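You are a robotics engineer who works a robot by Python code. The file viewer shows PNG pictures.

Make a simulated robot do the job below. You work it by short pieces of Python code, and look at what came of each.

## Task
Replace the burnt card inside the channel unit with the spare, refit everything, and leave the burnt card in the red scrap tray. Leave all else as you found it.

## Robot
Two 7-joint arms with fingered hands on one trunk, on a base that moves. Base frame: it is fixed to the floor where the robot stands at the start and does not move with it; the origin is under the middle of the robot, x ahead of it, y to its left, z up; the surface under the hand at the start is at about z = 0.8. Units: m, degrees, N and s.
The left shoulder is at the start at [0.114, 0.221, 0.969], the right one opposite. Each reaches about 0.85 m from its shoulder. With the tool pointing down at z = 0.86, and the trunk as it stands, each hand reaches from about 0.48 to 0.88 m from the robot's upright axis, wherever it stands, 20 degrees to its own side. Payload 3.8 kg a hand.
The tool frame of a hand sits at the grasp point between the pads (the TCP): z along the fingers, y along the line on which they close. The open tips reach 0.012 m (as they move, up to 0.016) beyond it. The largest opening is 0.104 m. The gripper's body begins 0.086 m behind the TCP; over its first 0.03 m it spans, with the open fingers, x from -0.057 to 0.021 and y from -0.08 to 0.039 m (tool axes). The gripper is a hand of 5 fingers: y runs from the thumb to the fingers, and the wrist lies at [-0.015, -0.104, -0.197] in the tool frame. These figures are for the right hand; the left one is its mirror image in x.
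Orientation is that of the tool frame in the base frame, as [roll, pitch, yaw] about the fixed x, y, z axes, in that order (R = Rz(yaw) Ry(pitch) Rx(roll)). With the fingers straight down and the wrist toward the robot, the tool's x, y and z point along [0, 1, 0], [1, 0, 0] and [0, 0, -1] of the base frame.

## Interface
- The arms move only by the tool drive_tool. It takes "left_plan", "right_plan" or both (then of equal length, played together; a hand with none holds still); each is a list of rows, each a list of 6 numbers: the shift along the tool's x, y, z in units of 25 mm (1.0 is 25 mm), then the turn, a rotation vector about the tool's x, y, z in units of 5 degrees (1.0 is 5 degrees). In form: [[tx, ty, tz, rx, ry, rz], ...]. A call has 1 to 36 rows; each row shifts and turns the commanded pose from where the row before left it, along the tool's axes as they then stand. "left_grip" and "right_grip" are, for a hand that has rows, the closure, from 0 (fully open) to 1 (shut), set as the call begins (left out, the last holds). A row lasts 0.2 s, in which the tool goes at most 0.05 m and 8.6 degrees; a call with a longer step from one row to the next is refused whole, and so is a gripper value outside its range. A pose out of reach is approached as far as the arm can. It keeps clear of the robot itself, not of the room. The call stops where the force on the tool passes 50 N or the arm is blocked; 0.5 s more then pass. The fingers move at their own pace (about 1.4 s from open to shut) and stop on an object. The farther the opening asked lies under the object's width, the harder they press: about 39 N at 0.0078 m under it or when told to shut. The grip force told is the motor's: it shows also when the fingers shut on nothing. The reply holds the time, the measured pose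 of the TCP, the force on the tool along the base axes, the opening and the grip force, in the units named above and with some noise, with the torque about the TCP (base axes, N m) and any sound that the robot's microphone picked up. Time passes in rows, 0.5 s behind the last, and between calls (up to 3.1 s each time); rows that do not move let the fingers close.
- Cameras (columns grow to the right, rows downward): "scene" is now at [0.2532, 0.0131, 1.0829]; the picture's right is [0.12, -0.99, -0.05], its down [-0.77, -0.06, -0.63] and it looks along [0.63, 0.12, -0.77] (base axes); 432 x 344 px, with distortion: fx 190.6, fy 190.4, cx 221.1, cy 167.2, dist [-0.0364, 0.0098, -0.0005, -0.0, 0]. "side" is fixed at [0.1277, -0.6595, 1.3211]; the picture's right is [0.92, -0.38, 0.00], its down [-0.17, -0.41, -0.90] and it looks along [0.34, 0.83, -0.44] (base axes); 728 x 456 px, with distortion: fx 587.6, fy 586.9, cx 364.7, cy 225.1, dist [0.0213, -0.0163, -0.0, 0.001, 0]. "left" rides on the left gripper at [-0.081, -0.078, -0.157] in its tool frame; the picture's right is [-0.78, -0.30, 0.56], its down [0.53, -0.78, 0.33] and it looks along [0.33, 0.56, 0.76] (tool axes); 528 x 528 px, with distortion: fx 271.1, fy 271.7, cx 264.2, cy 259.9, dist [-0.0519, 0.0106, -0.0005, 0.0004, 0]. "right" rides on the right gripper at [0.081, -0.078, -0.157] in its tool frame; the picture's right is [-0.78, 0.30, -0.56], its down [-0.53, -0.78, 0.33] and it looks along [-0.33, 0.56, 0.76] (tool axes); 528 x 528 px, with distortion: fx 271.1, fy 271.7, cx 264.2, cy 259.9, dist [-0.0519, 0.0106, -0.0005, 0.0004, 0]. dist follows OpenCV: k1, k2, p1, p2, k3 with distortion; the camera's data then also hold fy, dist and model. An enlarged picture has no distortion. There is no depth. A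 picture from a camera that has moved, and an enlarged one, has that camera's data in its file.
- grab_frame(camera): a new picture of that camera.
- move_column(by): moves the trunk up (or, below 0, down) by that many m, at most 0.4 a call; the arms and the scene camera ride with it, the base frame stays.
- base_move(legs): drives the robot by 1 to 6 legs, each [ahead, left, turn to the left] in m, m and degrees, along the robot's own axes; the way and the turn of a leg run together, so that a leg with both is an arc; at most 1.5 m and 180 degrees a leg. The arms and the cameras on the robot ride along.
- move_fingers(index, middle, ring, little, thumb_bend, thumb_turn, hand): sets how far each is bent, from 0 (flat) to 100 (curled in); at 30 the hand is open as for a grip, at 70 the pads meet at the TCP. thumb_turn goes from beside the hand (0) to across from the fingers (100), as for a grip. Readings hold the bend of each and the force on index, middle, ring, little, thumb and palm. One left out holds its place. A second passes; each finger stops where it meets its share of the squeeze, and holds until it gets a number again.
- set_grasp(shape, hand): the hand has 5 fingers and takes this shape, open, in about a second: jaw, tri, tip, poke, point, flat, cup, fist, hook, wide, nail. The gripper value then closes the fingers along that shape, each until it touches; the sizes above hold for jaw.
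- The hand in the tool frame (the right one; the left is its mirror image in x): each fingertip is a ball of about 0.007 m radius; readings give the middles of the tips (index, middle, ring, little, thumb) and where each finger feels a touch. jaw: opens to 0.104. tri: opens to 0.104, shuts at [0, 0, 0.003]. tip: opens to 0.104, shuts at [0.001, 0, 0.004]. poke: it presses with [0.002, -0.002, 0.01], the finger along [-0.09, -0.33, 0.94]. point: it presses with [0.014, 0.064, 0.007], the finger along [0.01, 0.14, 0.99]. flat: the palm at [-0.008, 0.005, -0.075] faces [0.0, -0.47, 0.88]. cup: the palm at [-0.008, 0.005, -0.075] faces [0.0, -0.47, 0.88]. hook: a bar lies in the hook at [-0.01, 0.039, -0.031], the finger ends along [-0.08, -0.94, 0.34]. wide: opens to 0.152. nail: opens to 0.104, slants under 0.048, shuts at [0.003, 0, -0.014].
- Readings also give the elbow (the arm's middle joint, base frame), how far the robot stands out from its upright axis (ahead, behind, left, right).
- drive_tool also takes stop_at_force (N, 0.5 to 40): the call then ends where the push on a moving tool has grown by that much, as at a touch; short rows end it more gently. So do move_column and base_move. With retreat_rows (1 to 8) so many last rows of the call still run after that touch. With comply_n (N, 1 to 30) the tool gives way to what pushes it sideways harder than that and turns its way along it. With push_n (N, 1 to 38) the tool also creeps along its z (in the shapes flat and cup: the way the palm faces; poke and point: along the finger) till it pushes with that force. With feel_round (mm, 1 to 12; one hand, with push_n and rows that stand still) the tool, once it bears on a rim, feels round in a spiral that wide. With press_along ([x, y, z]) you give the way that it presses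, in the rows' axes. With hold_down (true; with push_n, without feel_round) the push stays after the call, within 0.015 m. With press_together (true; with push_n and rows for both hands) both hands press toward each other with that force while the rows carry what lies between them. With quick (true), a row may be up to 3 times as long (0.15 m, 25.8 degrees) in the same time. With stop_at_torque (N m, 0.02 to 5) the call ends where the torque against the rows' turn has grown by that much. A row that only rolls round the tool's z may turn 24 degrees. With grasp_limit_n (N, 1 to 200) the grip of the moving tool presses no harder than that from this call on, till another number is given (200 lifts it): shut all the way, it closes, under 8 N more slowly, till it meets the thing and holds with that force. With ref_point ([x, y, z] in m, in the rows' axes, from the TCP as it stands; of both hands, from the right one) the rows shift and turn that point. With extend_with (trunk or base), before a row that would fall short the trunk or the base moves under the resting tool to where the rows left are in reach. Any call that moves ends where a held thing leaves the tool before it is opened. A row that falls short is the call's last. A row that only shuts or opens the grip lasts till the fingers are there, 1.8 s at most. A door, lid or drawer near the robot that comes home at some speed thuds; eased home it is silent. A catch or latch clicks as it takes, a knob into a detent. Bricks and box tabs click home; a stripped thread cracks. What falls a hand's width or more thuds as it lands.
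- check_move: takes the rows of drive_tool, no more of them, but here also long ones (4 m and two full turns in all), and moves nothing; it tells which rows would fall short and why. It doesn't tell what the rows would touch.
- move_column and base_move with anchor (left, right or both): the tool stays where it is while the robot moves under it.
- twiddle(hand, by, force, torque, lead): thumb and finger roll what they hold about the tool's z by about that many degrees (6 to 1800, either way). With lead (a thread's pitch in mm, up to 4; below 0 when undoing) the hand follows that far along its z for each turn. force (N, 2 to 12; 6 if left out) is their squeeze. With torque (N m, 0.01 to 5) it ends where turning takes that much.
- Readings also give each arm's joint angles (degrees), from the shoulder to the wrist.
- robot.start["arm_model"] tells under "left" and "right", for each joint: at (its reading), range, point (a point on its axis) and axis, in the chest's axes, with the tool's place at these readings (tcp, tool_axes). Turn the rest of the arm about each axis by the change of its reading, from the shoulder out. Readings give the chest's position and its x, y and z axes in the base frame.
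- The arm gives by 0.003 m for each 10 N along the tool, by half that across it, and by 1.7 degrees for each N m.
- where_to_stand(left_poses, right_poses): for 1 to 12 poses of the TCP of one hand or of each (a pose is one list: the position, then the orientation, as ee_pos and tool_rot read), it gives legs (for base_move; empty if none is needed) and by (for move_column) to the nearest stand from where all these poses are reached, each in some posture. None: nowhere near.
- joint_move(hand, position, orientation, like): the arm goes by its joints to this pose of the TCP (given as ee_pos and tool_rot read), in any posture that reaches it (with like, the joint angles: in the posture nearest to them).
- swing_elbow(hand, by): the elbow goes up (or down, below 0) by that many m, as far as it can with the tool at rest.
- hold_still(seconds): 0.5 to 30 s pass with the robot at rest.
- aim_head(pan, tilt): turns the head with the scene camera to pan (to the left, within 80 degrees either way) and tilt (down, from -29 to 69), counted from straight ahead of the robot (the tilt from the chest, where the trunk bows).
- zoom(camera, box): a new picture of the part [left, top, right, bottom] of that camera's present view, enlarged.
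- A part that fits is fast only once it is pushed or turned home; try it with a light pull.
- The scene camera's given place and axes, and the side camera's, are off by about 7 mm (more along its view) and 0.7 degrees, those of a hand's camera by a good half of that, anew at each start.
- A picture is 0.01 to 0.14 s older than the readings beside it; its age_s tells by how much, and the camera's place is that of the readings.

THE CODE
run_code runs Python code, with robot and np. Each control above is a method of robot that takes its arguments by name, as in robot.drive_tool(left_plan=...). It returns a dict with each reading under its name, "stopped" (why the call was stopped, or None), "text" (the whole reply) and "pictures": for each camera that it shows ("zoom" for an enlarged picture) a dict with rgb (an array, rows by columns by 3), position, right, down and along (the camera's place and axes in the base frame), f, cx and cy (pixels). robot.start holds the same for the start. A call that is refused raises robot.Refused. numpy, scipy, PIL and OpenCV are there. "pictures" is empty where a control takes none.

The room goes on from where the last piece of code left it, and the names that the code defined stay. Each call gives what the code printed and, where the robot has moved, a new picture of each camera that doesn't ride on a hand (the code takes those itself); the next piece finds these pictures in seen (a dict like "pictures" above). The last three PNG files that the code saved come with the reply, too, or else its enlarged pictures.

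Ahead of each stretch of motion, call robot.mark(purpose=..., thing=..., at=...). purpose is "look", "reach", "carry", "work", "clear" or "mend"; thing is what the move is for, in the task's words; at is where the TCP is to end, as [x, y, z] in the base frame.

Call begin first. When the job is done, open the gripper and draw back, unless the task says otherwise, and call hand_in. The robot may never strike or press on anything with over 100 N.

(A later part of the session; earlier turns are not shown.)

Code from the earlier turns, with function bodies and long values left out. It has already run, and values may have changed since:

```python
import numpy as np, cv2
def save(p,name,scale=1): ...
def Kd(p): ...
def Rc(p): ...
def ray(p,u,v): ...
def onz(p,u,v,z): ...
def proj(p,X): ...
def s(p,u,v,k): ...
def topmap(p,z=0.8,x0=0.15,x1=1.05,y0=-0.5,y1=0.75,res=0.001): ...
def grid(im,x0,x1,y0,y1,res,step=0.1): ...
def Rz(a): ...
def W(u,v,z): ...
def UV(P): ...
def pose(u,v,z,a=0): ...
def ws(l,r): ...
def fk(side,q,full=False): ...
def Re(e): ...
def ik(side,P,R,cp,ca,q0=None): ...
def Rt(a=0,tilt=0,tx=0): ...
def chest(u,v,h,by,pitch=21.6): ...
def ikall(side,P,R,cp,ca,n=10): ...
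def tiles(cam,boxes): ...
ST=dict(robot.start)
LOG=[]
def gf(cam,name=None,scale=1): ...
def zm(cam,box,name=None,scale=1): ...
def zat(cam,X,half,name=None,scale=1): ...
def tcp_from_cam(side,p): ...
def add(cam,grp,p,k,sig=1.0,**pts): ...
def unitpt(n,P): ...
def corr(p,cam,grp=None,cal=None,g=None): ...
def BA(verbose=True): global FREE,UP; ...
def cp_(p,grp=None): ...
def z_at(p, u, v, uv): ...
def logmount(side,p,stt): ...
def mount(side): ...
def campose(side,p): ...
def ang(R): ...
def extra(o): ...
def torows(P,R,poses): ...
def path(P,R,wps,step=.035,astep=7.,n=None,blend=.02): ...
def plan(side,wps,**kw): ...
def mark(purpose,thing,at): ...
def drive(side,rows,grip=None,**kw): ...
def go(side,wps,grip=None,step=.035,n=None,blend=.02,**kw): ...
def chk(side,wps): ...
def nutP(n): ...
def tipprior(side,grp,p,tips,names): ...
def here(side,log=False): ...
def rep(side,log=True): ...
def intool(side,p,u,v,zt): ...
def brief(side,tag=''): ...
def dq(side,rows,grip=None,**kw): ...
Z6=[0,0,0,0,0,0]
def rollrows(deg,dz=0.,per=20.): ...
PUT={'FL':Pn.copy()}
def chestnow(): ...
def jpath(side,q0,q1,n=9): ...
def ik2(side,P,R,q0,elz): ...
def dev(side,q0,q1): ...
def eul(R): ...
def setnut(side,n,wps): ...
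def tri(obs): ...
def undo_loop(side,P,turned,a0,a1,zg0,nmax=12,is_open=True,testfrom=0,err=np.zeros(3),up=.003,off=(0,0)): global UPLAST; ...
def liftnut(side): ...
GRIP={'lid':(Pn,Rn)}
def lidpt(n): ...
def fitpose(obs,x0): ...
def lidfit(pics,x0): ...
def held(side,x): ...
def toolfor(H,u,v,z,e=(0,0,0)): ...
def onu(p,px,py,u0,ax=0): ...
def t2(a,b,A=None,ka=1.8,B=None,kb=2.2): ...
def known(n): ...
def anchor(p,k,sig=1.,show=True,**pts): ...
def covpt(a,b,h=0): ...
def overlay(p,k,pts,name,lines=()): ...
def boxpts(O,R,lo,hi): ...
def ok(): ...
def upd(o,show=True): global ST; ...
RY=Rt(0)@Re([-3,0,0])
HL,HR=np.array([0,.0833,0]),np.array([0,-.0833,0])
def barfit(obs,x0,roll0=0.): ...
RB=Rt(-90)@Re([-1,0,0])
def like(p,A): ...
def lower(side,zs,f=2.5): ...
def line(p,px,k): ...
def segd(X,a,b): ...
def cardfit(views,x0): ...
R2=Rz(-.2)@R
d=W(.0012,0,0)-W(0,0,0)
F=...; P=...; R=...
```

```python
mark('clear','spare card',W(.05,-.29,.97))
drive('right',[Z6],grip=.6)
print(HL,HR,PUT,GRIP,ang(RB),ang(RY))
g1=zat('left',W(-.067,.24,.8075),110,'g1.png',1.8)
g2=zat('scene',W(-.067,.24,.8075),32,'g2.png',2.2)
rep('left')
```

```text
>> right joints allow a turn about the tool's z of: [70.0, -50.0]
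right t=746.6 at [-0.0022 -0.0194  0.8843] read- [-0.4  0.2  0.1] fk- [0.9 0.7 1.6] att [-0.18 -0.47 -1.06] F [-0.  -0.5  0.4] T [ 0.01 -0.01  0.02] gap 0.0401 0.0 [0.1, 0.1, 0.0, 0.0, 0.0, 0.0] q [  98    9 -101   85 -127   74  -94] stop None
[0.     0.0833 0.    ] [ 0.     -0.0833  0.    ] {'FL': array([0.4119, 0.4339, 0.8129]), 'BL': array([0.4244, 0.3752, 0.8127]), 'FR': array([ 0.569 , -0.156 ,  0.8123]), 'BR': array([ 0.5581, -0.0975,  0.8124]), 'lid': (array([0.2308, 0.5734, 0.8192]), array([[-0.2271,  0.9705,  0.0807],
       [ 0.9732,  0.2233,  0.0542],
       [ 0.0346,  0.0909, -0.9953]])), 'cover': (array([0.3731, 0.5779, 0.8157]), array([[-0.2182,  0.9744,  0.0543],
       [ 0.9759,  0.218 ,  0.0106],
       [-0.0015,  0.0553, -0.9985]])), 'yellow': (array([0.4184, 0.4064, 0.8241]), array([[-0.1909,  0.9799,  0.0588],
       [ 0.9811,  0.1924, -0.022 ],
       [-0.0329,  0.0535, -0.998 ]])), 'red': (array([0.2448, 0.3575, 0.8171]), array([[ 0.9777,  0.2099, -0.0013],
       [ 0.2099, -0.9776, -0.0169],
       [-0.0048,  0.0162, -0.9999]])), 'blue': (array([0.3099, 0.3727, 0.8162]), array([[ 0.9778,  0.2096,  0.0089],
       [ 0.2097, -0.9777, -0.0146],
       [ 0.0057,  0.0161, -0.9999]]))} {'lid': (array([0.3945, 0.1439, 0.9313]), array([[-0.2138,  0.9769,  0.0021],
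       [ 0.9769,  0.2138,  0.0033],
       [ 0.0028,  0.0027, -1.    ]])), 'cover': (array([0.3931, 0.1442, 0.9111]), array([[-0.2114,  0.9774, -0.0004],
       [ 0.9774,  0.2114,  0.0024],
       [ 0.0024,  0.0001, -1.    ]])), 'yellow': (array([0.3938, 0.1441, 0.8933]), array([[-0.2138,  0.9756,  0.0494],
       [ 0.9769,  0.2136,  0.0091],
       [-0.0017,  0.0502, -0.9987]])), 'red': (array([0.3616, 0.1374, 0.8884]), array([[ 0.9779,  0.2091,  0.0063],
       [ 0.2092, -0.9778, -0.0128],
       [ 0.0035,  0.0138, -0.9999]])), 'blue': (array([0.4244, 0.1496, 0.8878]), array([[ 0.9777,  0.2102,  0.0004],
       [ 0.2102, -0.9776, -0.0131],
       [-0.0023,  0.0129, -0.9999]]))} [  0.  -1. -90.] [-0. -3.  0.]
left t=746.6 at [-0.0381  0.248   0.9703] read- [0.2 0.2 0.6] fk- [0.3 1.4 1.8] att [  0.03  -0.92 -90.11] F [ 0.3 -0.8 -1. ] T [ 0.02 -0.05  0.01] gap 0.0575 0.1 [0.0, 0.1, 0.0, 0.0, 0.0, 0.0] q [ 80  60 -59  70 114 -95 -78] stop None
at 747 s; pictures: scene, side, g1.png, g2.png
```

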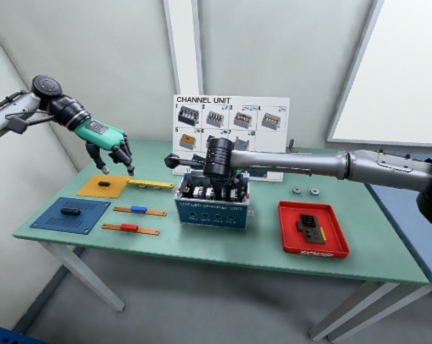

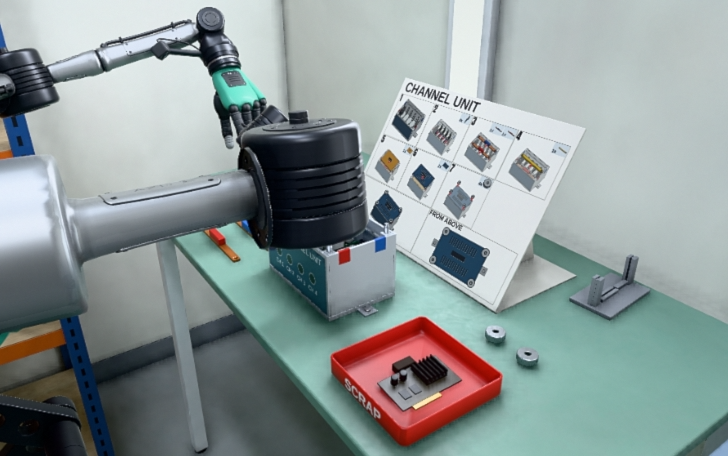

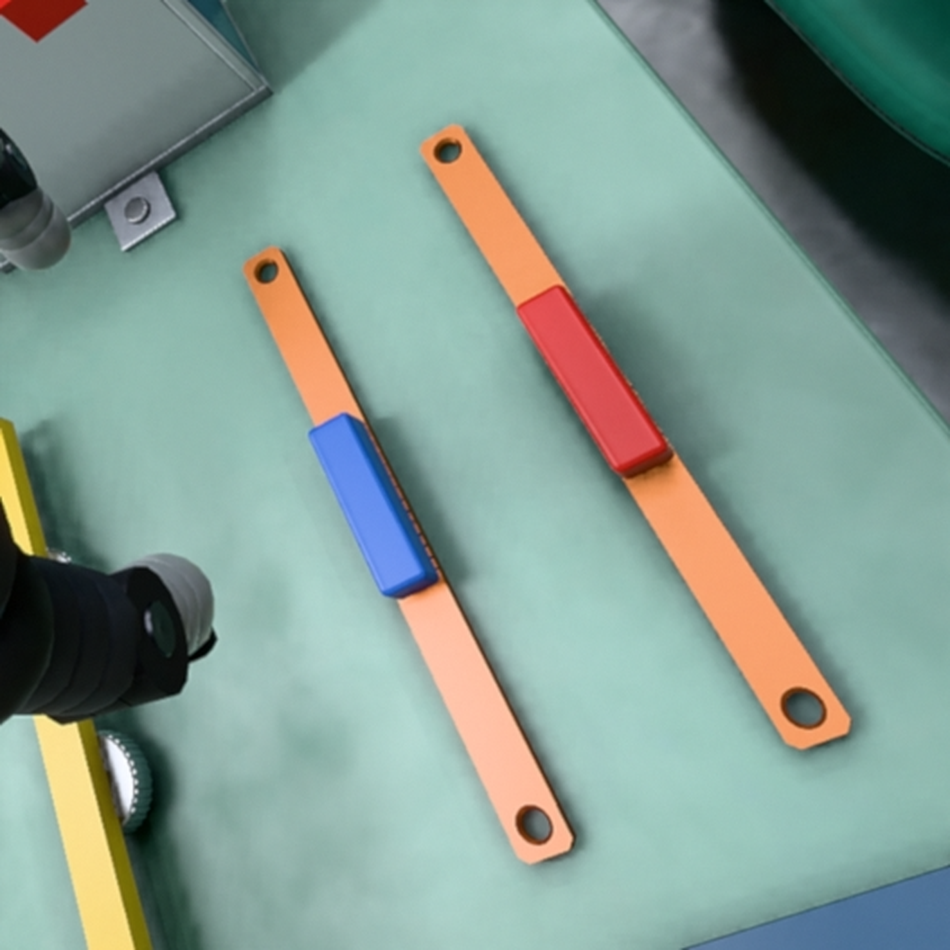

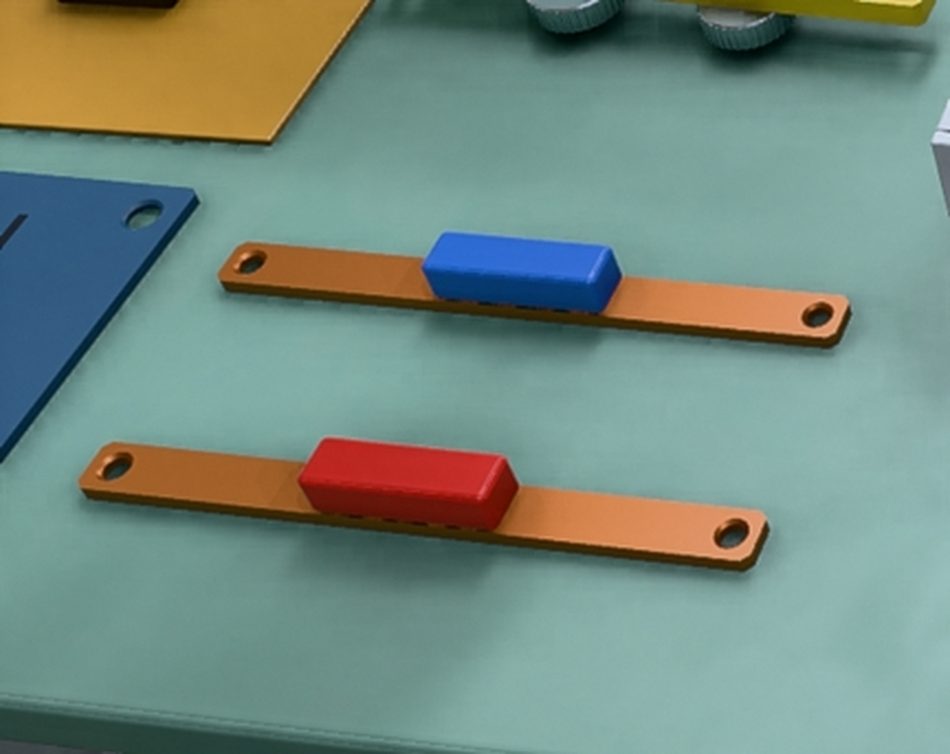

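```python
G1=cp_(g1);G2=cp_(g2)
xb,e=barfit([(G1,1.8,HL,534,824),(G1,1.8,HR,266,271),(G2,2.2,HL,250,262),(G2,2.2,HR,818,314)],[-.034,.24,.8075,0,0,0]); print(xb,e)
xr,e=barfit([(G1,1.8,HL,803,707),(G1,1.8,HR,448,151),(G2,2.2,HL,114,465),(G2,2.2,HR,732,532)],[-.1,.24,.8075,0,0,0]); print(xr,e)
print(UV(PUT['blue'][0]),UV(PUT['red'][0]),UV(GRIP['blue'][0]),UV(GRIP['red'][0]))
def both(lw,rw,lgrip=None,rgrip=None,step=.035,blend=.02,**kw):
    Pl,Rl_=here('left');Pr,Rr_=here('right')
    n=max(len(path(Pl,Rl_,lw,step=step,blend=blend)),len(path(Pr,Rr_,rw,step=step,blend=blend)))
    a=dict(left_plan=torows(Pl,Rl_,path(Pl,Rl_,lw,step=step,n=n,blend=blend)),right_plan=torows(Pr,Rr_,path(Pr,Rr_,rw,step=step,n=n,blend=blend)))
    if lgrip is not None: a['left_grip']=float(lgrip)
    if rgrip is not None: a['right_grip']=float(rgrip)
    o=upd(robot.drive_tool(**a,**kw),False); extra(o); rep('left'); rep('right'); return o
mark('reach','blue bus bar',W(xb[0],xb[1],.8165))
P,R=here('right')
both([(W(xb[0],xb[1],.87),RB),(W(xb[0],xb[1],.824),RB)],[(P+[0,0,.075],R),(W(.01,-.12,.975),Rt(5)),(W(.05,-.29,.965),Rt(15))],lgrip=.455); ok()
g1=zat('left',W(xb[0],xb[1],.812),150,'g1.png',1.8)
g2=zat('scene',W(0,0,.87),36,'g2.png',2.2)
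```

```text
[-0.0337  0.2412  0.8078  0.0573  0.0001  0.0086] 0.63
[-0.1006  0.2384  0.8077  0.2392  0.     -0.315 ] 0.76
[-0.0338  0.2404  0.8162] [-0.1006  0.2392  0.8171] [ 0.0315 -0.0017  0.8878] [-0.0325 -0.0005  0.8884]
  >> left joints allow a turn about the tool's z of: [90.0, -240.0] | right joints allow a turn about the tool's z of: [140.0, -10.0]
left t=749.5 at [-0.0346  0.2422  0.8242] read- [-0.3 -0.1 -0.8] fk- [1.4 0.2 1.5] att [  0.05  -0.89 -90.09] F [-0.3 -0.3 -0.3] T [-0.01 -0.01  0.  ] gap 0.0575 0.0 [0.0, 0.0, 0.0, 0.1, 0.0, 0.0] q [ 67  56 -62  64 112 -82 -90] stop None
right t=749.5 at [ 0.0512 -0.2905  0.9651] read- [ 0.2  0.4 -0. ] fk- [0.4 0.3 1.9] att [ 0.   -0.26 15.15] F [ 0.3  0.9 -0.1] T [ 0.01 -0.01 -0.02] gap 0.0401 0.1 [0.1, 0.0, 0.0, 0.1, 0.1, 0.0] q [ 103   52  -93   95 -106   58 -147] stop None
at 750 s; pictures: scene, side, g1.png, g2.png
```

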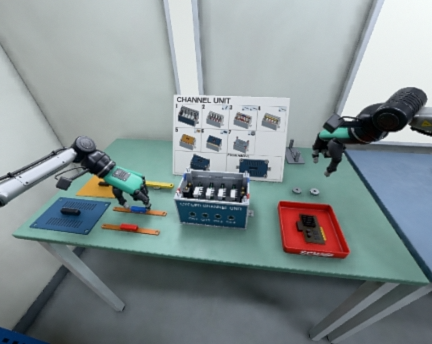

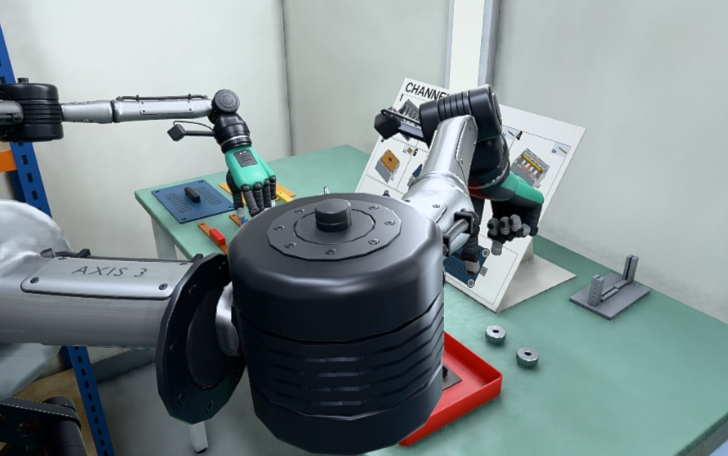

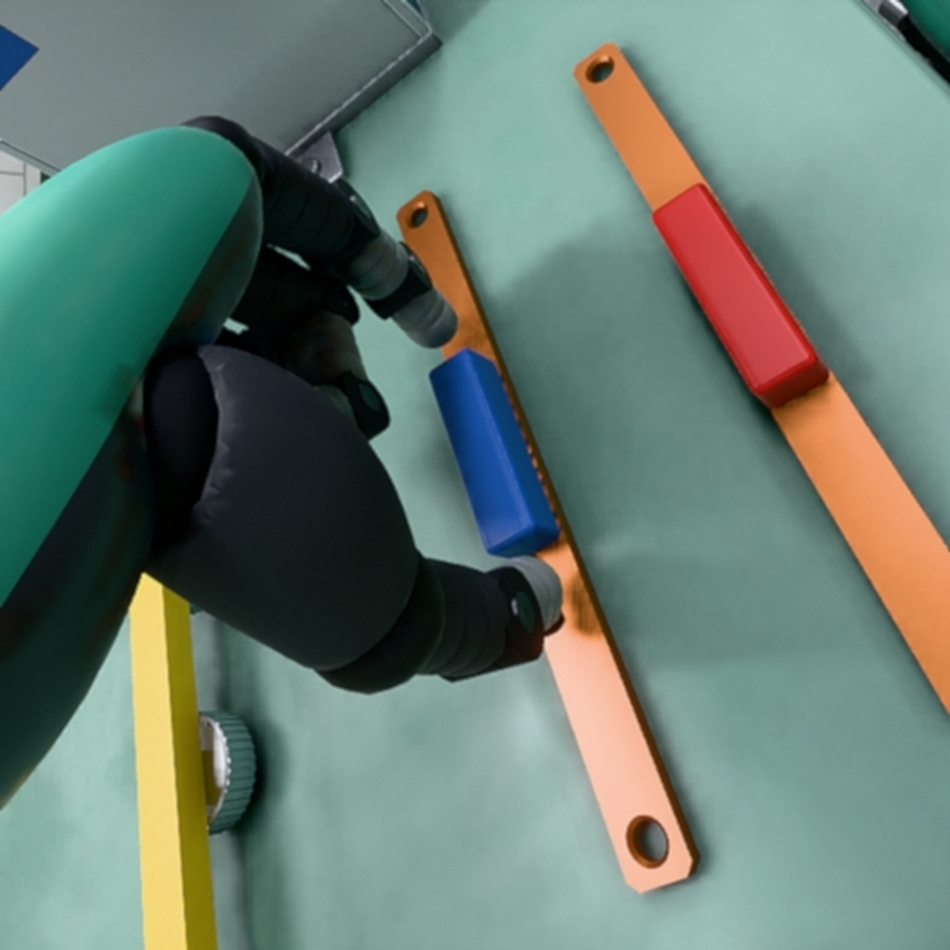

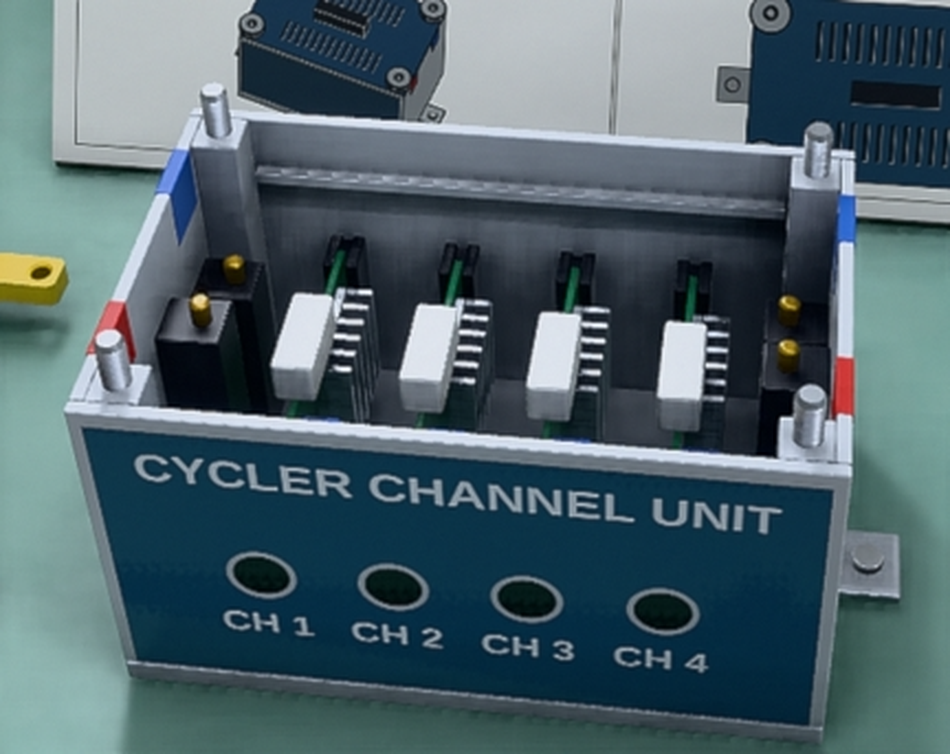

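```python
def bargrab(pic,hl,hr,ztop,k=1.8):
    P,R=here('left')
    a=onz(*s(cp_(pic),*hl,k),ztop);b=onz(*s(cp_(pic),*hr,k),ztop); Pc,Rcam=campose('left',pic)
    m=(a+b)/2; print('len',np.linalg.norm(a-b),'mid',UV(m),'tcp',UV(Pc))
    d=m-Pc; d[2]=ztop+.0098-P[2]
    dq('left',torows(P,R,[(P+np.r_[d[:2]*min(1,t*1.6),d[2]*t],R) for t in (.4,.75,1)]),stop_at_force=3.5); P,R,F,T=brief('left')
    drive('left',[Z6],grip=1,grasp_limit_n=14)
bargrab(g1,(648,840),(418,217),.8078)
```

```text
len 0.16613613388223428 mid [-0.0336  0.2427  0.8078] tcp [-0.0343  0.2423  0.825 ]
 t=750.5 [-0.0316  0.2425  0.8182] [ -0.01  -0.93 -90.12] F [-0.5 -0.5  0.2] Tz -0.01 gap 0.0575 0.0 0.0 [ 67  55 -62  63 112 -82 -91] 
  >> left_touch: [[0.0001, 0.024, 0.0037], -, -, -, [0.0002, -0.0257, 0.0031]] | left joints allow a turn about the tool's z of: [90.0, -240.0]
left t=751.9 at [-0.0317  0.2426  0.8182] read- [0.3 0.1 0.3] fk- [-0.3  0.4  1.3] att [ -0.01  -0.84 -90.12] F [-0.8  1.   0.6] T [0.02 0.01 0.02] gap 0.0429 13.9 [13.0, 0.1, 0.1, 0.0, 12.9, 0.0] q [ 67  55 -62  63 112 -82 -91] stop None
at 752 s; pictures: scene, side
```

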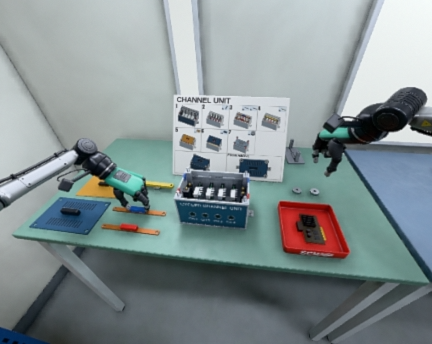

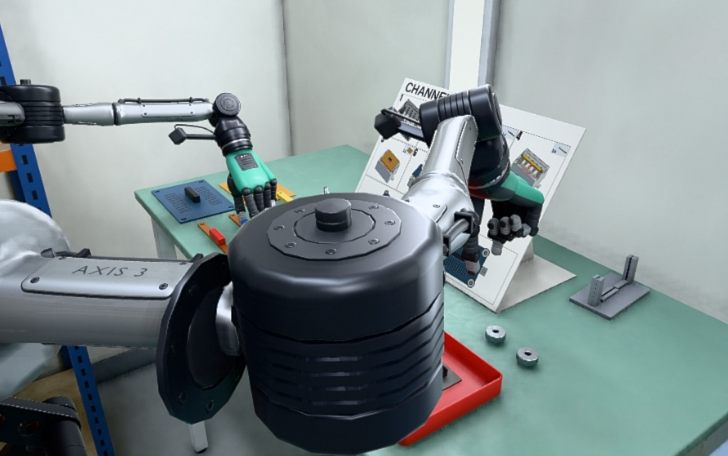

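```python
mark('carry','blue bus bar',W(.032,0,.888))
P,R=here('left')
go('left',[(P+[0,0,.09],R),(W(-.01,.2,.958),RB),(W(.0335,0,.958),RB),(W(.0335,0,.932),RB)],step=.028,blend=.025); ok()
g1=zat('left',W(.032,0,.905),165,'g1.png',1.8)
g2=zat('scene',W(0.01,0,.89),34,'g2.png',2.2)
```

```text
>> left_touch: [[-0.0006, 0.0235, 0.0031], -, -, -, [-0.0003, -0.0254, 0.0025]] | left joints allow a turn about the tool's z of: [30.0, -210.0]
left t=755.5 at [0.0324 0.0004 0.9305] read- [ 0.2 -0.2  0. ] fk- [-0.6 -1.1  0.9] att [ -0.04  -0.9  -90.08] F [-0.  -0.2 -0.9] T [-0.03  0.03 -0.01] gap 0.0422 14.1 [13.0, 0.1, 0.0, 0.1, 13.1, 0.0] q [ 82  30 -64  64 103 -80 -61] stop None
at 756 s; pictures: scene, side, g1.png, g2.png
```

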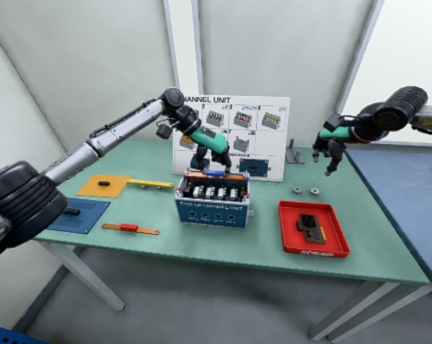

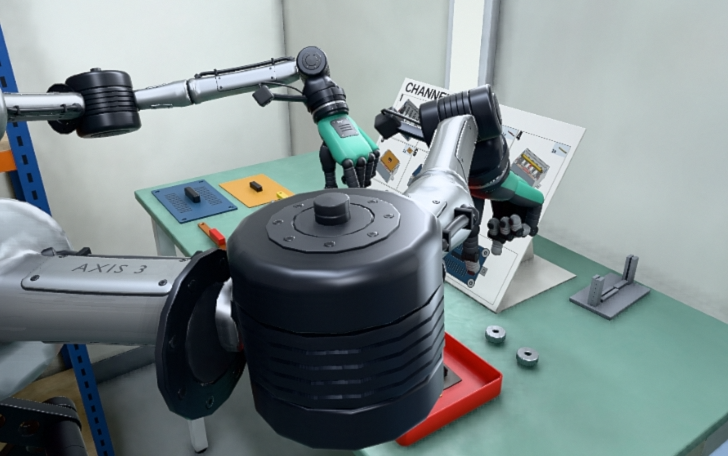

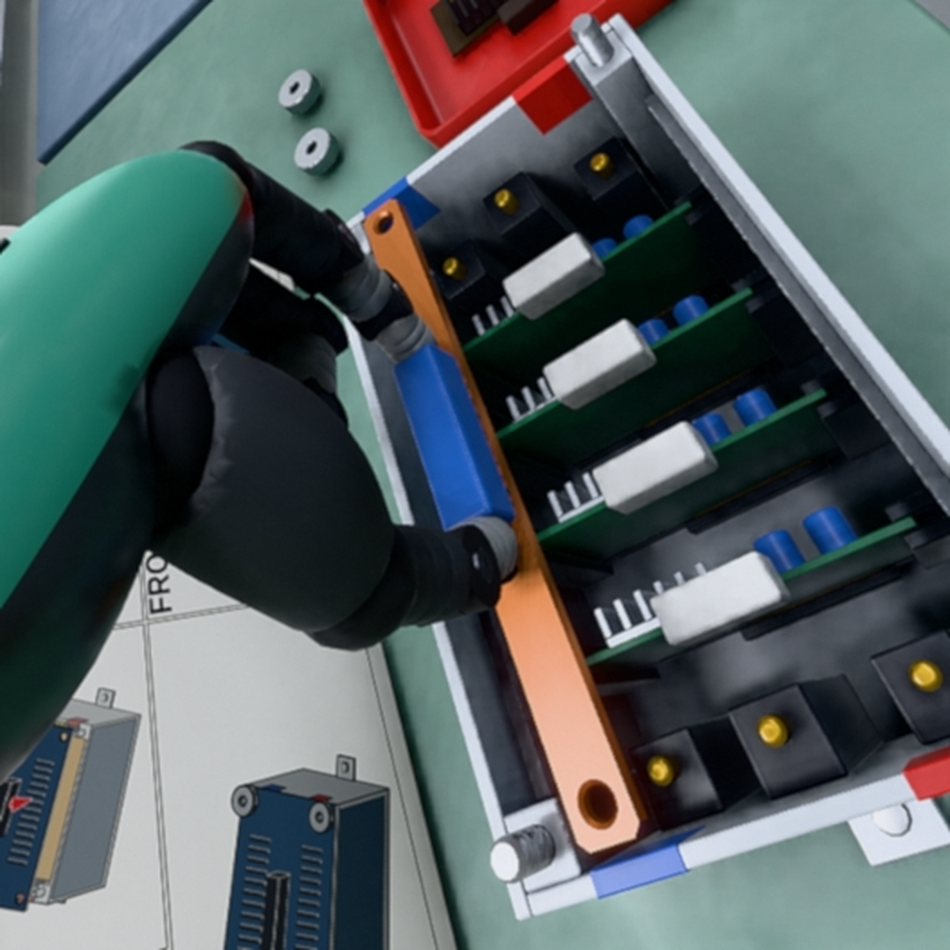

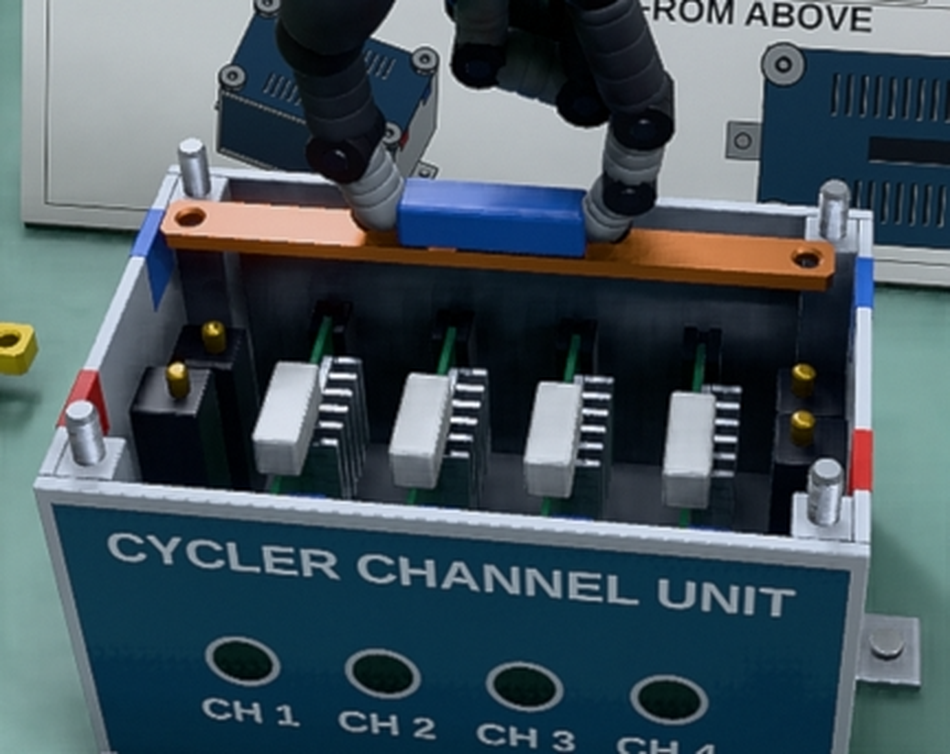

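```python
pl_=dict(bL=(659,770),yL=(770,731),rL=(925,676),bR=(450,265),yR=(501,198),rR=(598,160),pBL=(505,860),pFR=(584,24))
ps_=dict(pBL=(191,146),pBR=(835,187),pFL=(79,411),pFR=(826,468),bL=(212,328),yL=(177,369),bR=(803,371),yR=(803,418))
G1=anchor(g1,1.8,**pl_);G2=anchor(g2,2.2,**ps_)
for n in ('bL','yL','bR','yR','pBL','pFR'): print(n,t2(pl_[n],ps_[n],G1,1.8,G2,2.2))
print('HL',t2((598,804),(189,216),G1,1.8,G2,2.2),'HR',t2((384,222),(807,260),G1,1.8,G2,2.2))
x,e=barfit([(G1,1.8,HL,598,804),(G1,1.8,HR,384,222),(G2,2.2,HL,189,216),(G2,2.2,HR,807,260)],[.032,0,.92,0,0,0]); print(x,e)
HB=held('left',x); Pg,Rg2=toolfor(HB,.032,0,.888); print(HB[0],UV(Pg),ang(Rg2))
```

```text
anchor before [-1.6 -0.1 -2.7 -0.4 -3.6 -0.6 -0.2  0.8 -0.3  0.3 -0.6  1.8 -1.5 -1.2 -2.3  2. ] after [ 0.3  0.4 -0.2  0.1 -0.5 -0.3  0.5 -0.   0.6 -0.8  0.5  0.7  0.1 -0.1 -1.   0.2] [ 1.  -0.3 -0.7] [ 0.03 -0.02  0.01]
anchor before [-0.3  0.9  0.1  1.1  0.   0.2  0.3  0.8 -0.   0.1 -0.7  0.4  0.3  0.3 -0.  -0.4] after [-0.2  0.5  0.1  0.7  0.1 -0.3  0.3  0.3  0.  -0.3 -0.6 -0.1  0.3 -0.1 -0.  -0.8] [-0.1 -0.1  0. ] [0.   0.02 0.  ]
bL (array([0.032 , 0.0832, 0.8788]), [0.1, 0.1])
yL (array([0.    , 0.0831, 0.8934]), [0.2, 0.2])
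bR (array([ 0.0321, -0.0833,  0.879 ]), [0.2, 0.2])
yR (array([ 0.0005, -0.0835,  0.8927]), [0.3, 0.3])
pBL (array([0.051 , 0.0883, 0.9289]), [0.1, 0.1])
pFR (array([-0.0515, -0.0881,  0.9287]), [0.2, 0.2])
HL (array([0.0318, 0.0849, 0.92  ]), [0.1, 0.1]) HR (array([ 0.0329, -0.0822,  0.9188]), [0.4, 0.4])
[ 0.0322  0.0015  0.9196  0.325  -0.      0.33  ] 0.42
[-0.0002 -0.0013  0.0109] [ 0.0322 -0.001   0.8989] [ -0.03  -1.23 -90.41]
at 756 s; pictures: none, as the robot has not moved
```

```python
go('left',[(Pg,Rg2)],step=.012,stop_at_force=4); ok()
g1=zat('left',W(.032,0,.885),165,'g1.png',1.8)
g2=zat('scene',W(0.01,0,.885),30,'g2.png',2.2)
```

```text
>> left_touch: [[0.0003, 0.0239, 0.0038], -, -, -, [-0.0005, -0.0264, 0.0035]] | left joints allow a turn about the tool's z of: [30.0, -210.0]
left t=757.5 at [ 0.0325 -0.0013  0.8993] read- [-0.2 -0.   0.5] fk- [ 0.3 -0.4  0.9] att [  0.1   -1.29 -90.2 ] F [ 0.6 -0.1 -1.2] T [0.   0.   0.03] gap 0.0422 14.1 [12.9, 0.0, 0.0, 0.0, 13.1, 0.0] q [ 80  30 -66  63 103 -77 -64] stop None
at 757 s; pictures: scene, side, g1.png, g2.png
```

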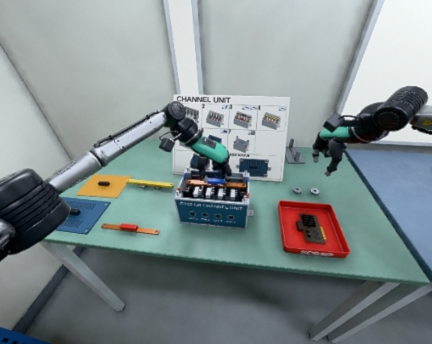

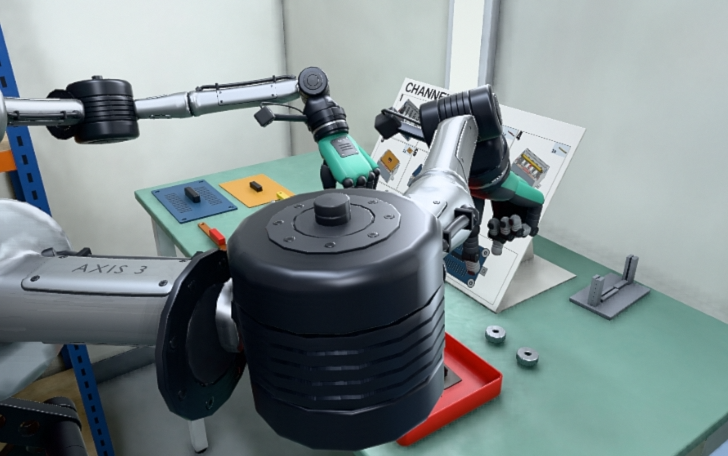

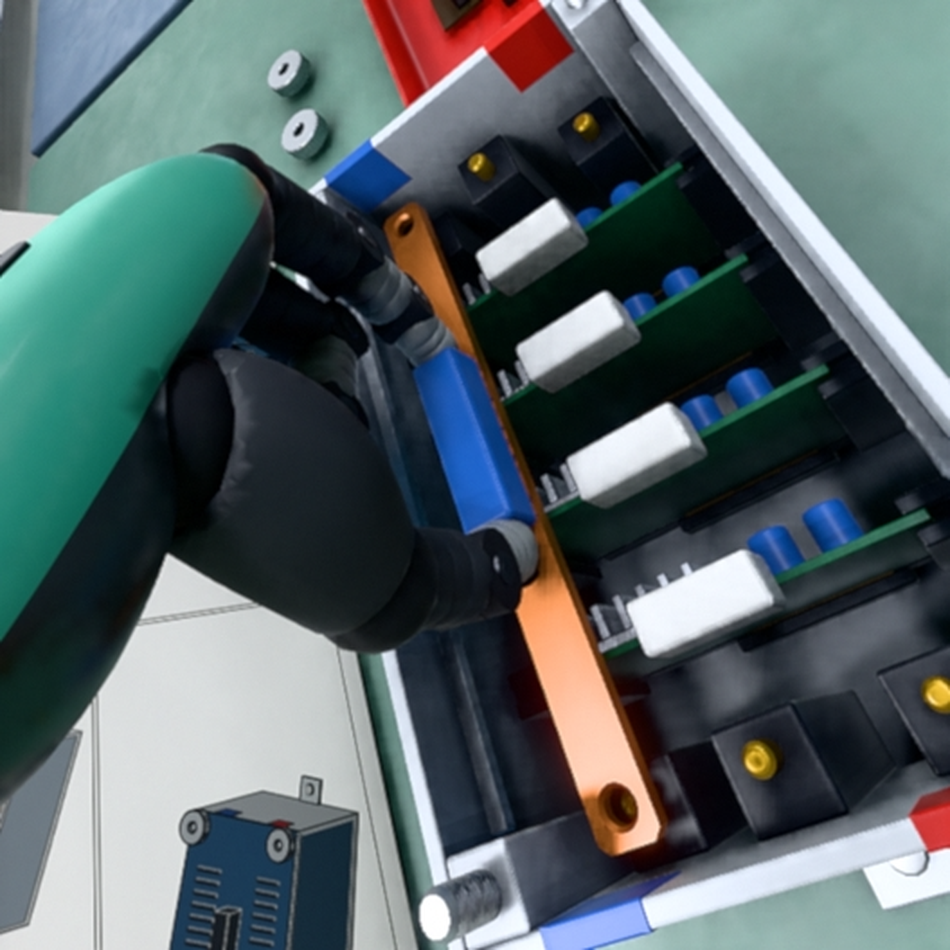

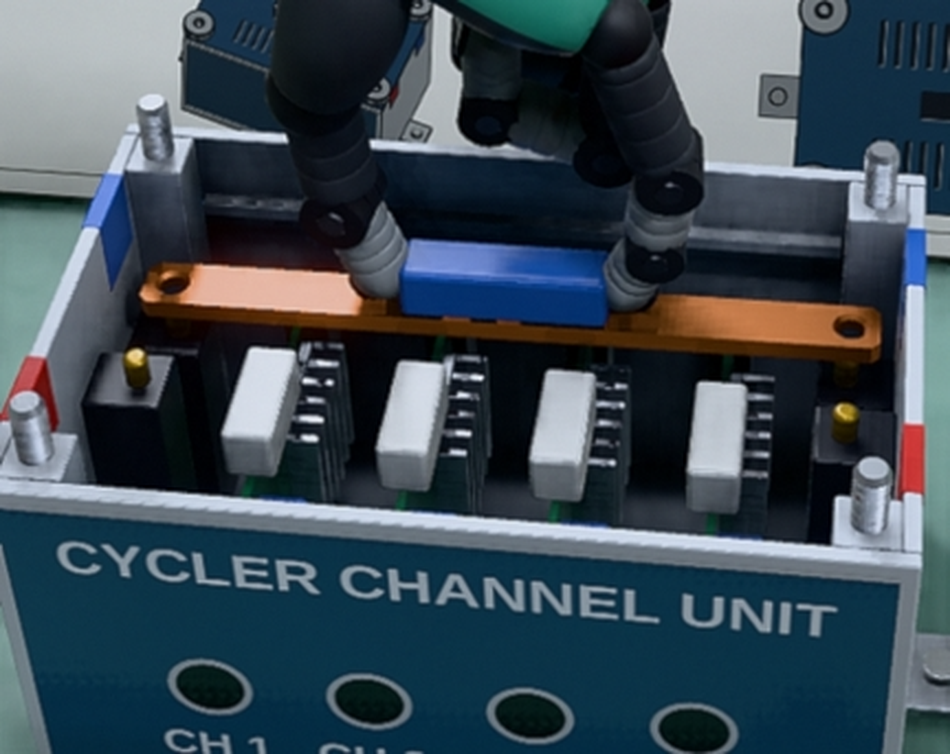

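```python
G1=anchor(g1,1.8,yL=(757,760),rL=(938,693),yR=(477,164),rR=(583,123),pBL=(434,916))
G2=anchor(g2,2.2,pBL=(150,102),pBR=(883,149),pFL=(24,402),pFR=(873,468),yL=(134,356),yR=(846,411))
x,e=barfit([(G1,1.8,HL,616,806),(G1,1.8,HR,404,224),(G2,2.2,HL,174,284),(G2,2.2,HR,850,327)],[.032,0,.89,0,0,0]); print(x,e)
def seat(side,x,tu,tv,dzs,f,e=None):
    P,R=here(side); d=W(tu-x[0],tv-x[1],0)-W(0,0,0); R2=Rz(-x[5])@R
    dq(side,torows(P,R,[(P+d*min(1,(i+1)/1.5)-[0,0,z],R2) for i,z in enumerate(dzs)]),stop_at_force=f)
    r=brief(side); print({k:v for k,v in ST.items() if 'touch' in k}); return r
mark('work','blue bus bar',W(.032,-.001,.888))
P,R,F,T=seat('left',x,.032,0,[.001,.003,.005,.007,.009,.0105,.012,.0135,.015,.0165],10)
g1=zat('left',W(.032,0,.88),165,'g1.png',1.8)
g2=zat('scene',W(0.01,0,.885),30,'g2.png',2.2)
```

```text
anchor before [-0.5 -1.5  0.5 -0.9 -1.1 -2.7 -0.7 -1.7  1.3 -2. ] after [-0.7  0.2  0.2  0.9 -0.8 -1.1 -0.5 -0.1  1.1 -0.5] [-0.3 -0.1  0.3] [-0.13 -0.01 -0.01]
anchor before [ 0.6  1.  -0.2  1.   0.4  0.4 -0.   0.5  0.1 -0.1 -0.  -0.7] after [ 0.3  0.6 -0.2  0.6  0.1  0.1 -0.1  0.2 -0.1 -0.5 -0.  -1. ] [ 0.3  0.1 -0.3] [-0.01  0.01  0.  ]
[ 0.0321 -0.0005  0.8883 -1.147   0.     -0.3775] 0.36
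 t=759.7 [ 0.0322 -0.0012  0.8873] [  0.13  -1.18 -89.65] F [-0.2  0.6  7.3] Tz -0.04 gap 0.0421 12.9 19.4 [ 79  29 -66  63 102 -76 -64] 
{'left_touch': [[0.0, 0.0233, 0.0034], None, None, None, [-0.0014, -0.0293, 0.0057]]}
at 760 s; pictures: scene, side, g1.png, g2.png
```

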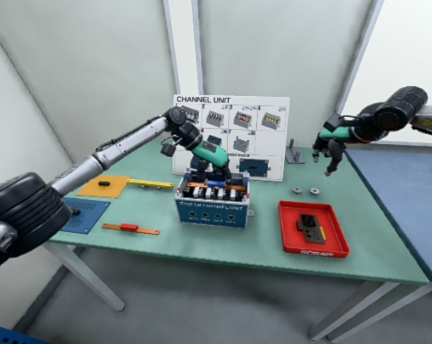

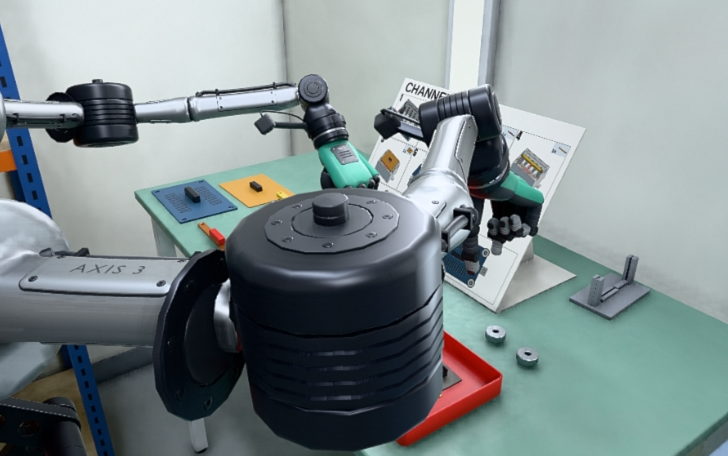

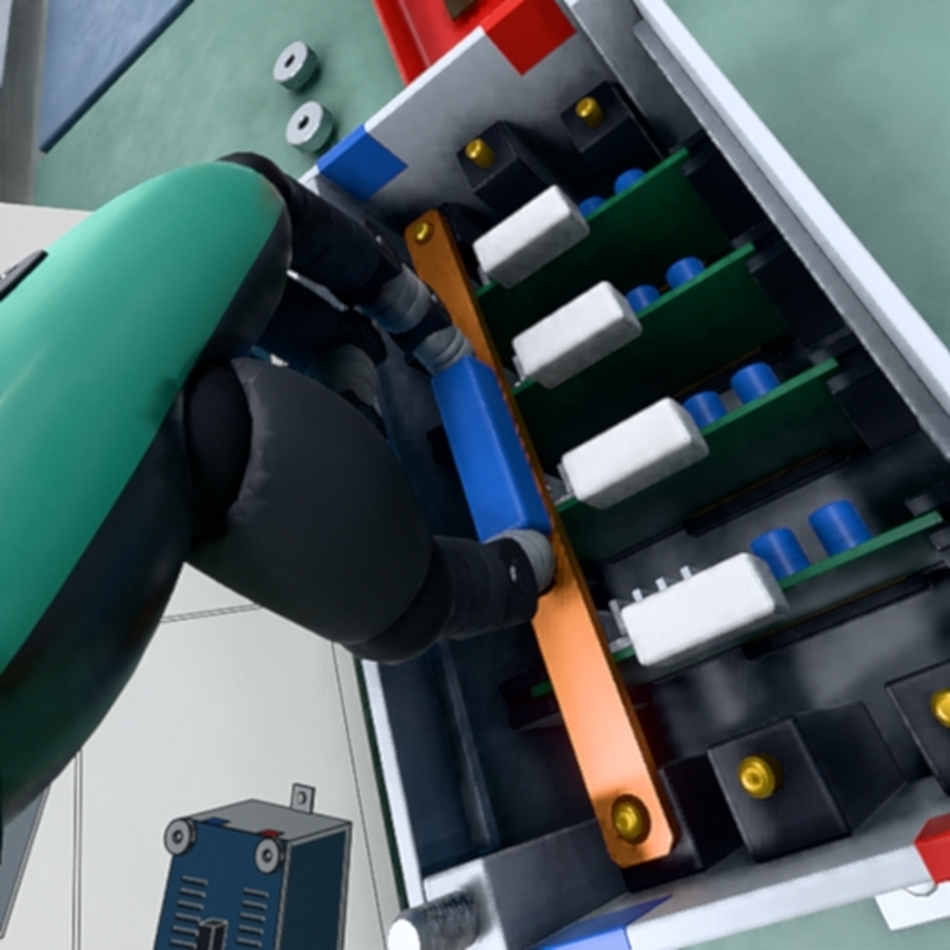

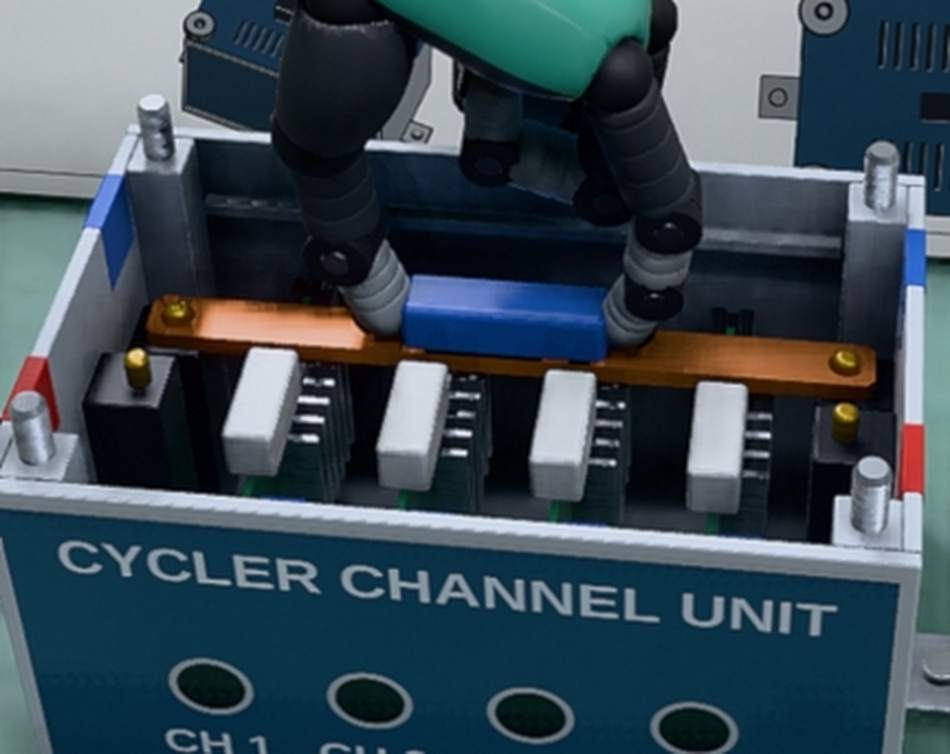

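```python
for i,l in enumerate(LOG):
    t=l.get('text','')
    h=[x for x in t.split('\n') if 'heard' in x]
    if h: print(i,l['clock'],h)
print()
for i,l in enumerate(LOG):
    if 620<l['clock']<684:
        print(i,l['clock'],UV(np.array(l['left_ee_pos'])),l['left_contact_force'],l['left_finger_gap'],l['left_finger forces'][0],l['left_shape'],l.get('stopped'))
```

```text
178 638.2 ['heard: pop, pop']
230 742.7 ['heard: snap']

170 621.3 [0.0267 0.1642 0.8963] [0.0, -0.1, -1.0] 0.0077 8.2 tri None
171 625.1 [0.0692 0.4288 0.8275] [-0.2, -0.9, -0.3] 0.0077 8.9 tri None
172 627.1 [0.0701 0.4286 0.816 ] [1.0, 0.2, 1.5] 0.0077 9.2 tri stopped in row 7 (left hand): the force on the tool changed by as much as was asked; the commanded pose now lies on the row's line, as far along as the tool got
173 629.3 [0.0683 0.4288 0.8509] [0.2, 0.4, 0.8] 0.0274 0.1 tri None
174 633.0 [ 0.0004 -0.0005  0.926 ] [-0.2, 0.0, -0.1] 0.0213 0.1 tri None
175 634.0 [ 0.0008 -0.001   0.9084] [0.7, -0.8, -0.5] 0.0184 0.0 tri None
176 636.0 [-0.001  -0.0005  0.8943] [1.2, 0.3, 1.2] 0.0185 0.1 tri stopped in row 7 (left hand): the force on the tool changed by as much as was asked; the commanded pose now lies on the row's line, as far along as the tool got
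177 636.6 [-0.0011 -0.001   0.8942] [-0.1, -0.6, 0.5] 0.0191 0.1 tri None
178 638.2 [0.0002 0.     0.893 ] [-0.1, 1.3, 1.4] 0.012 7.8 tri None
179 640.0 [ 0.0001 -0.0005  0.9106] [0.1, -0.5, 1.0] 0.0111 5.7 tri None
180 644.4 [0.0791 0.2504 0.8371] [-0.8, -1.2, -1.2] 0.0114 6.5 tri None
181 646.5 [0.0793 0.2506 0.8248] [0.0, 0.5, 1.0] 0.0116 6.7 tri stopped in row 8 (left hand): the force on the tool changed by as much as was asked; the commanded pose now lies on the row's line, as far along as the tool got
182 648.9 [0.0778 0.251  0.8846] [0.2, 0.0, 0.5] 0.0271 0.0 tri None
183 649.8 [0.0778 0.2512 0.8843] [0.6, -0.2, -0.8] 0.1019 0.0 tip None
184 653.6 [-0.0302 -0.0017  0.9202] [0.7, 0.3, -0.5] 0.0563 0.1 tip None
185 654.6 [-0.0321 -0.0003  0.8991] [-0.7, 0.6, -0.2] 0.0563 0.0 tip None
186 656.1 [-0.0324 -0.0001  0.889 ] [0.6, -1.0, 0.6] 0.0563 0.0 tip None
187 657.9 [-0.0325 -0.      0.8891] [0.0, -0.2, 0.8] 0.0437 12.8 tip None
188 659.6 [-0.0315  0.0011  0.9045] [-0.1, -0.7, -0.3] 0.0436 12.7 tip None
189 663.6 [-0.1002  0.2392  0.8258] [-0.8, 1.0, -0.9] 0.0437 12.8 tip None
190 665.1 [-0.1006  0.2396  0.8175] [0.9, 0.0, -1.1] 0.0437 12.7 tip stopped in row 5 (left hand): the force on the tool changed by as much as was asked; the commanded pose now lies on the row's line, as far along as the tool got
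191 669.8 [ 0.0331 -0.0007  0.9054] [0.2, -0.5, 0.6] 0.0574 0.0 tip None
192 671.7 [ 0.0322 -0.0016  0.8879] [0.0, 0.1, 1.8] 0.0574 0.0 tip None
193 673.2 [ 0.0319 -0.002   0.8878] [0.1, -1.1, 2.6] 0.0428 13.7 tip None
194 675.0 [ 0.0318 -0.001   0.9026] [-0.3, 0.2, -1.0] 0.0427 13.4 tip None
195 679.0 [-0.0335  0.2403  0.824 ] [0.1, 0.6, -1.1] 0.0432 13.1 tip None
196 680.6 [-0.0339  0.2415  0.8169] [-0.1, 0.9, -0.8] 0.0428 14.1 tip stopped in row 6 (left hand): the force on the tool changed by as much as was asked; the commanded pose now lies on the row's line, as far along as the tool got
197 683.3 [-0.0403  0.251   0.9691] [-0.8, -0.4, 0.5] 0.0575 0.1 tip None
at 760 s; pictures: none, as the robot has not moved
```

```python
def mont(ims,name,cols=2):
    h,w=ims[0].shape[:2]; rows=int(np.ceil(len(ims)/cols)); M=np.zeros((rows*h,cols*w,3),np.uint8)
    for i,im in enumerate(ims): M[i//cols*h:(i//cols+1)*h,i%cols*w:(i%cols+1)*w]=im[:h,:w]
    save(M,name)
def gam(im,g=.55): return (255*(im/255.)**g).astype(np.uint8)
VS=[.0536,.0176,-.0184,-.0544]
q1=[zat('left',W(-.045,v,.871),22) for v in VS]; mont([gam(p['rgb']) for p in q1],'q1.png')
q2=[zat('left',W(0,v,.882),34) for v in VS]; mont([p['rgb'] for p in q2],'q2.png')
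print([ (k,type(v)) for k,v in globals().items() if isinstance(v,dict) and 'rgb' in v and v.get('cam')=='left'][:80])
```

```text
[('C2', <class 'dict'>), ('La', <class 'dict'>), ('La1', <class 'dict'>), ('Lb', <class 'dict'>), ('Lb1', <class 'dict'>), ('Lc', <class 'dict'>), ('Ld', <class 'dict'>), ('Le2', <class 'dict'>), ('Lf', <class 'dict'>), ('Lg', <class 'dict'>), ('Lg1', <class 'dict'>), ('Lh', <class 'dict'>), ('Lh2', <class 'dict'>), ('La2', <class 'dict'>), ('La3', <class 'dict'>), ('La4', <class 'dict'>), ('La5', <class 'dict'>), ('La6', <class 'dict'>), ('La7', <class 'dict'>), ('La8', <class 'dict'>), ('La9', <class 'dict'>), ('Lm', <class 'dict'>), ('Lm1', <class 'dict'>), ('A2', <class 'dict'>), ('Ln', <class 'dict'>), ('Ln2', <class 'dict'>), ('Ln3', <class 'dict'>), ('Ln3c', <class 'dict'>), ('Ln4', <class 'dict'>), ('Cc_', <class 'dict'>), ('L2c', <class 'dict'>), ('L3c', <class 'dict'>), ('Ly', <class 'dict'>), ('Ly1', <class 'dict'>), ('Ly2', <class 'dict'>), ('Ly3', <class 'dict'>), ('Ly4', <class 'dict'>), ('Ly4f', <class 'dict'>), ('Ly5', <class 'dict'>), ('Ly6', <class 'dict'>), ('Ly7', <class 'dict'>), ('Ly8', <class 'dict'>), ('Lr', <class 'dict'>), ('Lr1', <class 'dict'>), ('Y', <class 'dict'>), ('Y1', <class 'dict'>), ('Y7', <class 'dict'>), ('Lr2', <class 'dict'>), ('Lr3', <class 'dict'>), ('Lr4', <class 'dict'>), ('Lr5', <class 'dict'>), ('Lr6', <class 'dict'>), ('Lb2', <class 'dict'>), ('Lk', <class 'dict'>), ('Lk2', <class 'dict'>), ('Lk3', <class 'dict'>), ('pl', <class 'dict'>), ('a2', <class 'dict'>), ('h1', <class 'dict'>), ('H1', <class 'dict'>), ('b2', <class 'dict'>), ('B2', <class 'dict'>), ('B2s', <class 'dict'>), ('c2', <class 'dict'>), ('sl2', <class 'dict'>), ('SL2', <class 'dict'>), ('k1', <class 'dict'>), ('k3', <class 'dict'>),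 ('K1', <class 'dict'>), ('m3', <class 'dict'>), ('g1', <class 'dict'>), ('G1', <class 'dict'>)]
at 760 s; pictures: q1.png, q2.png
```

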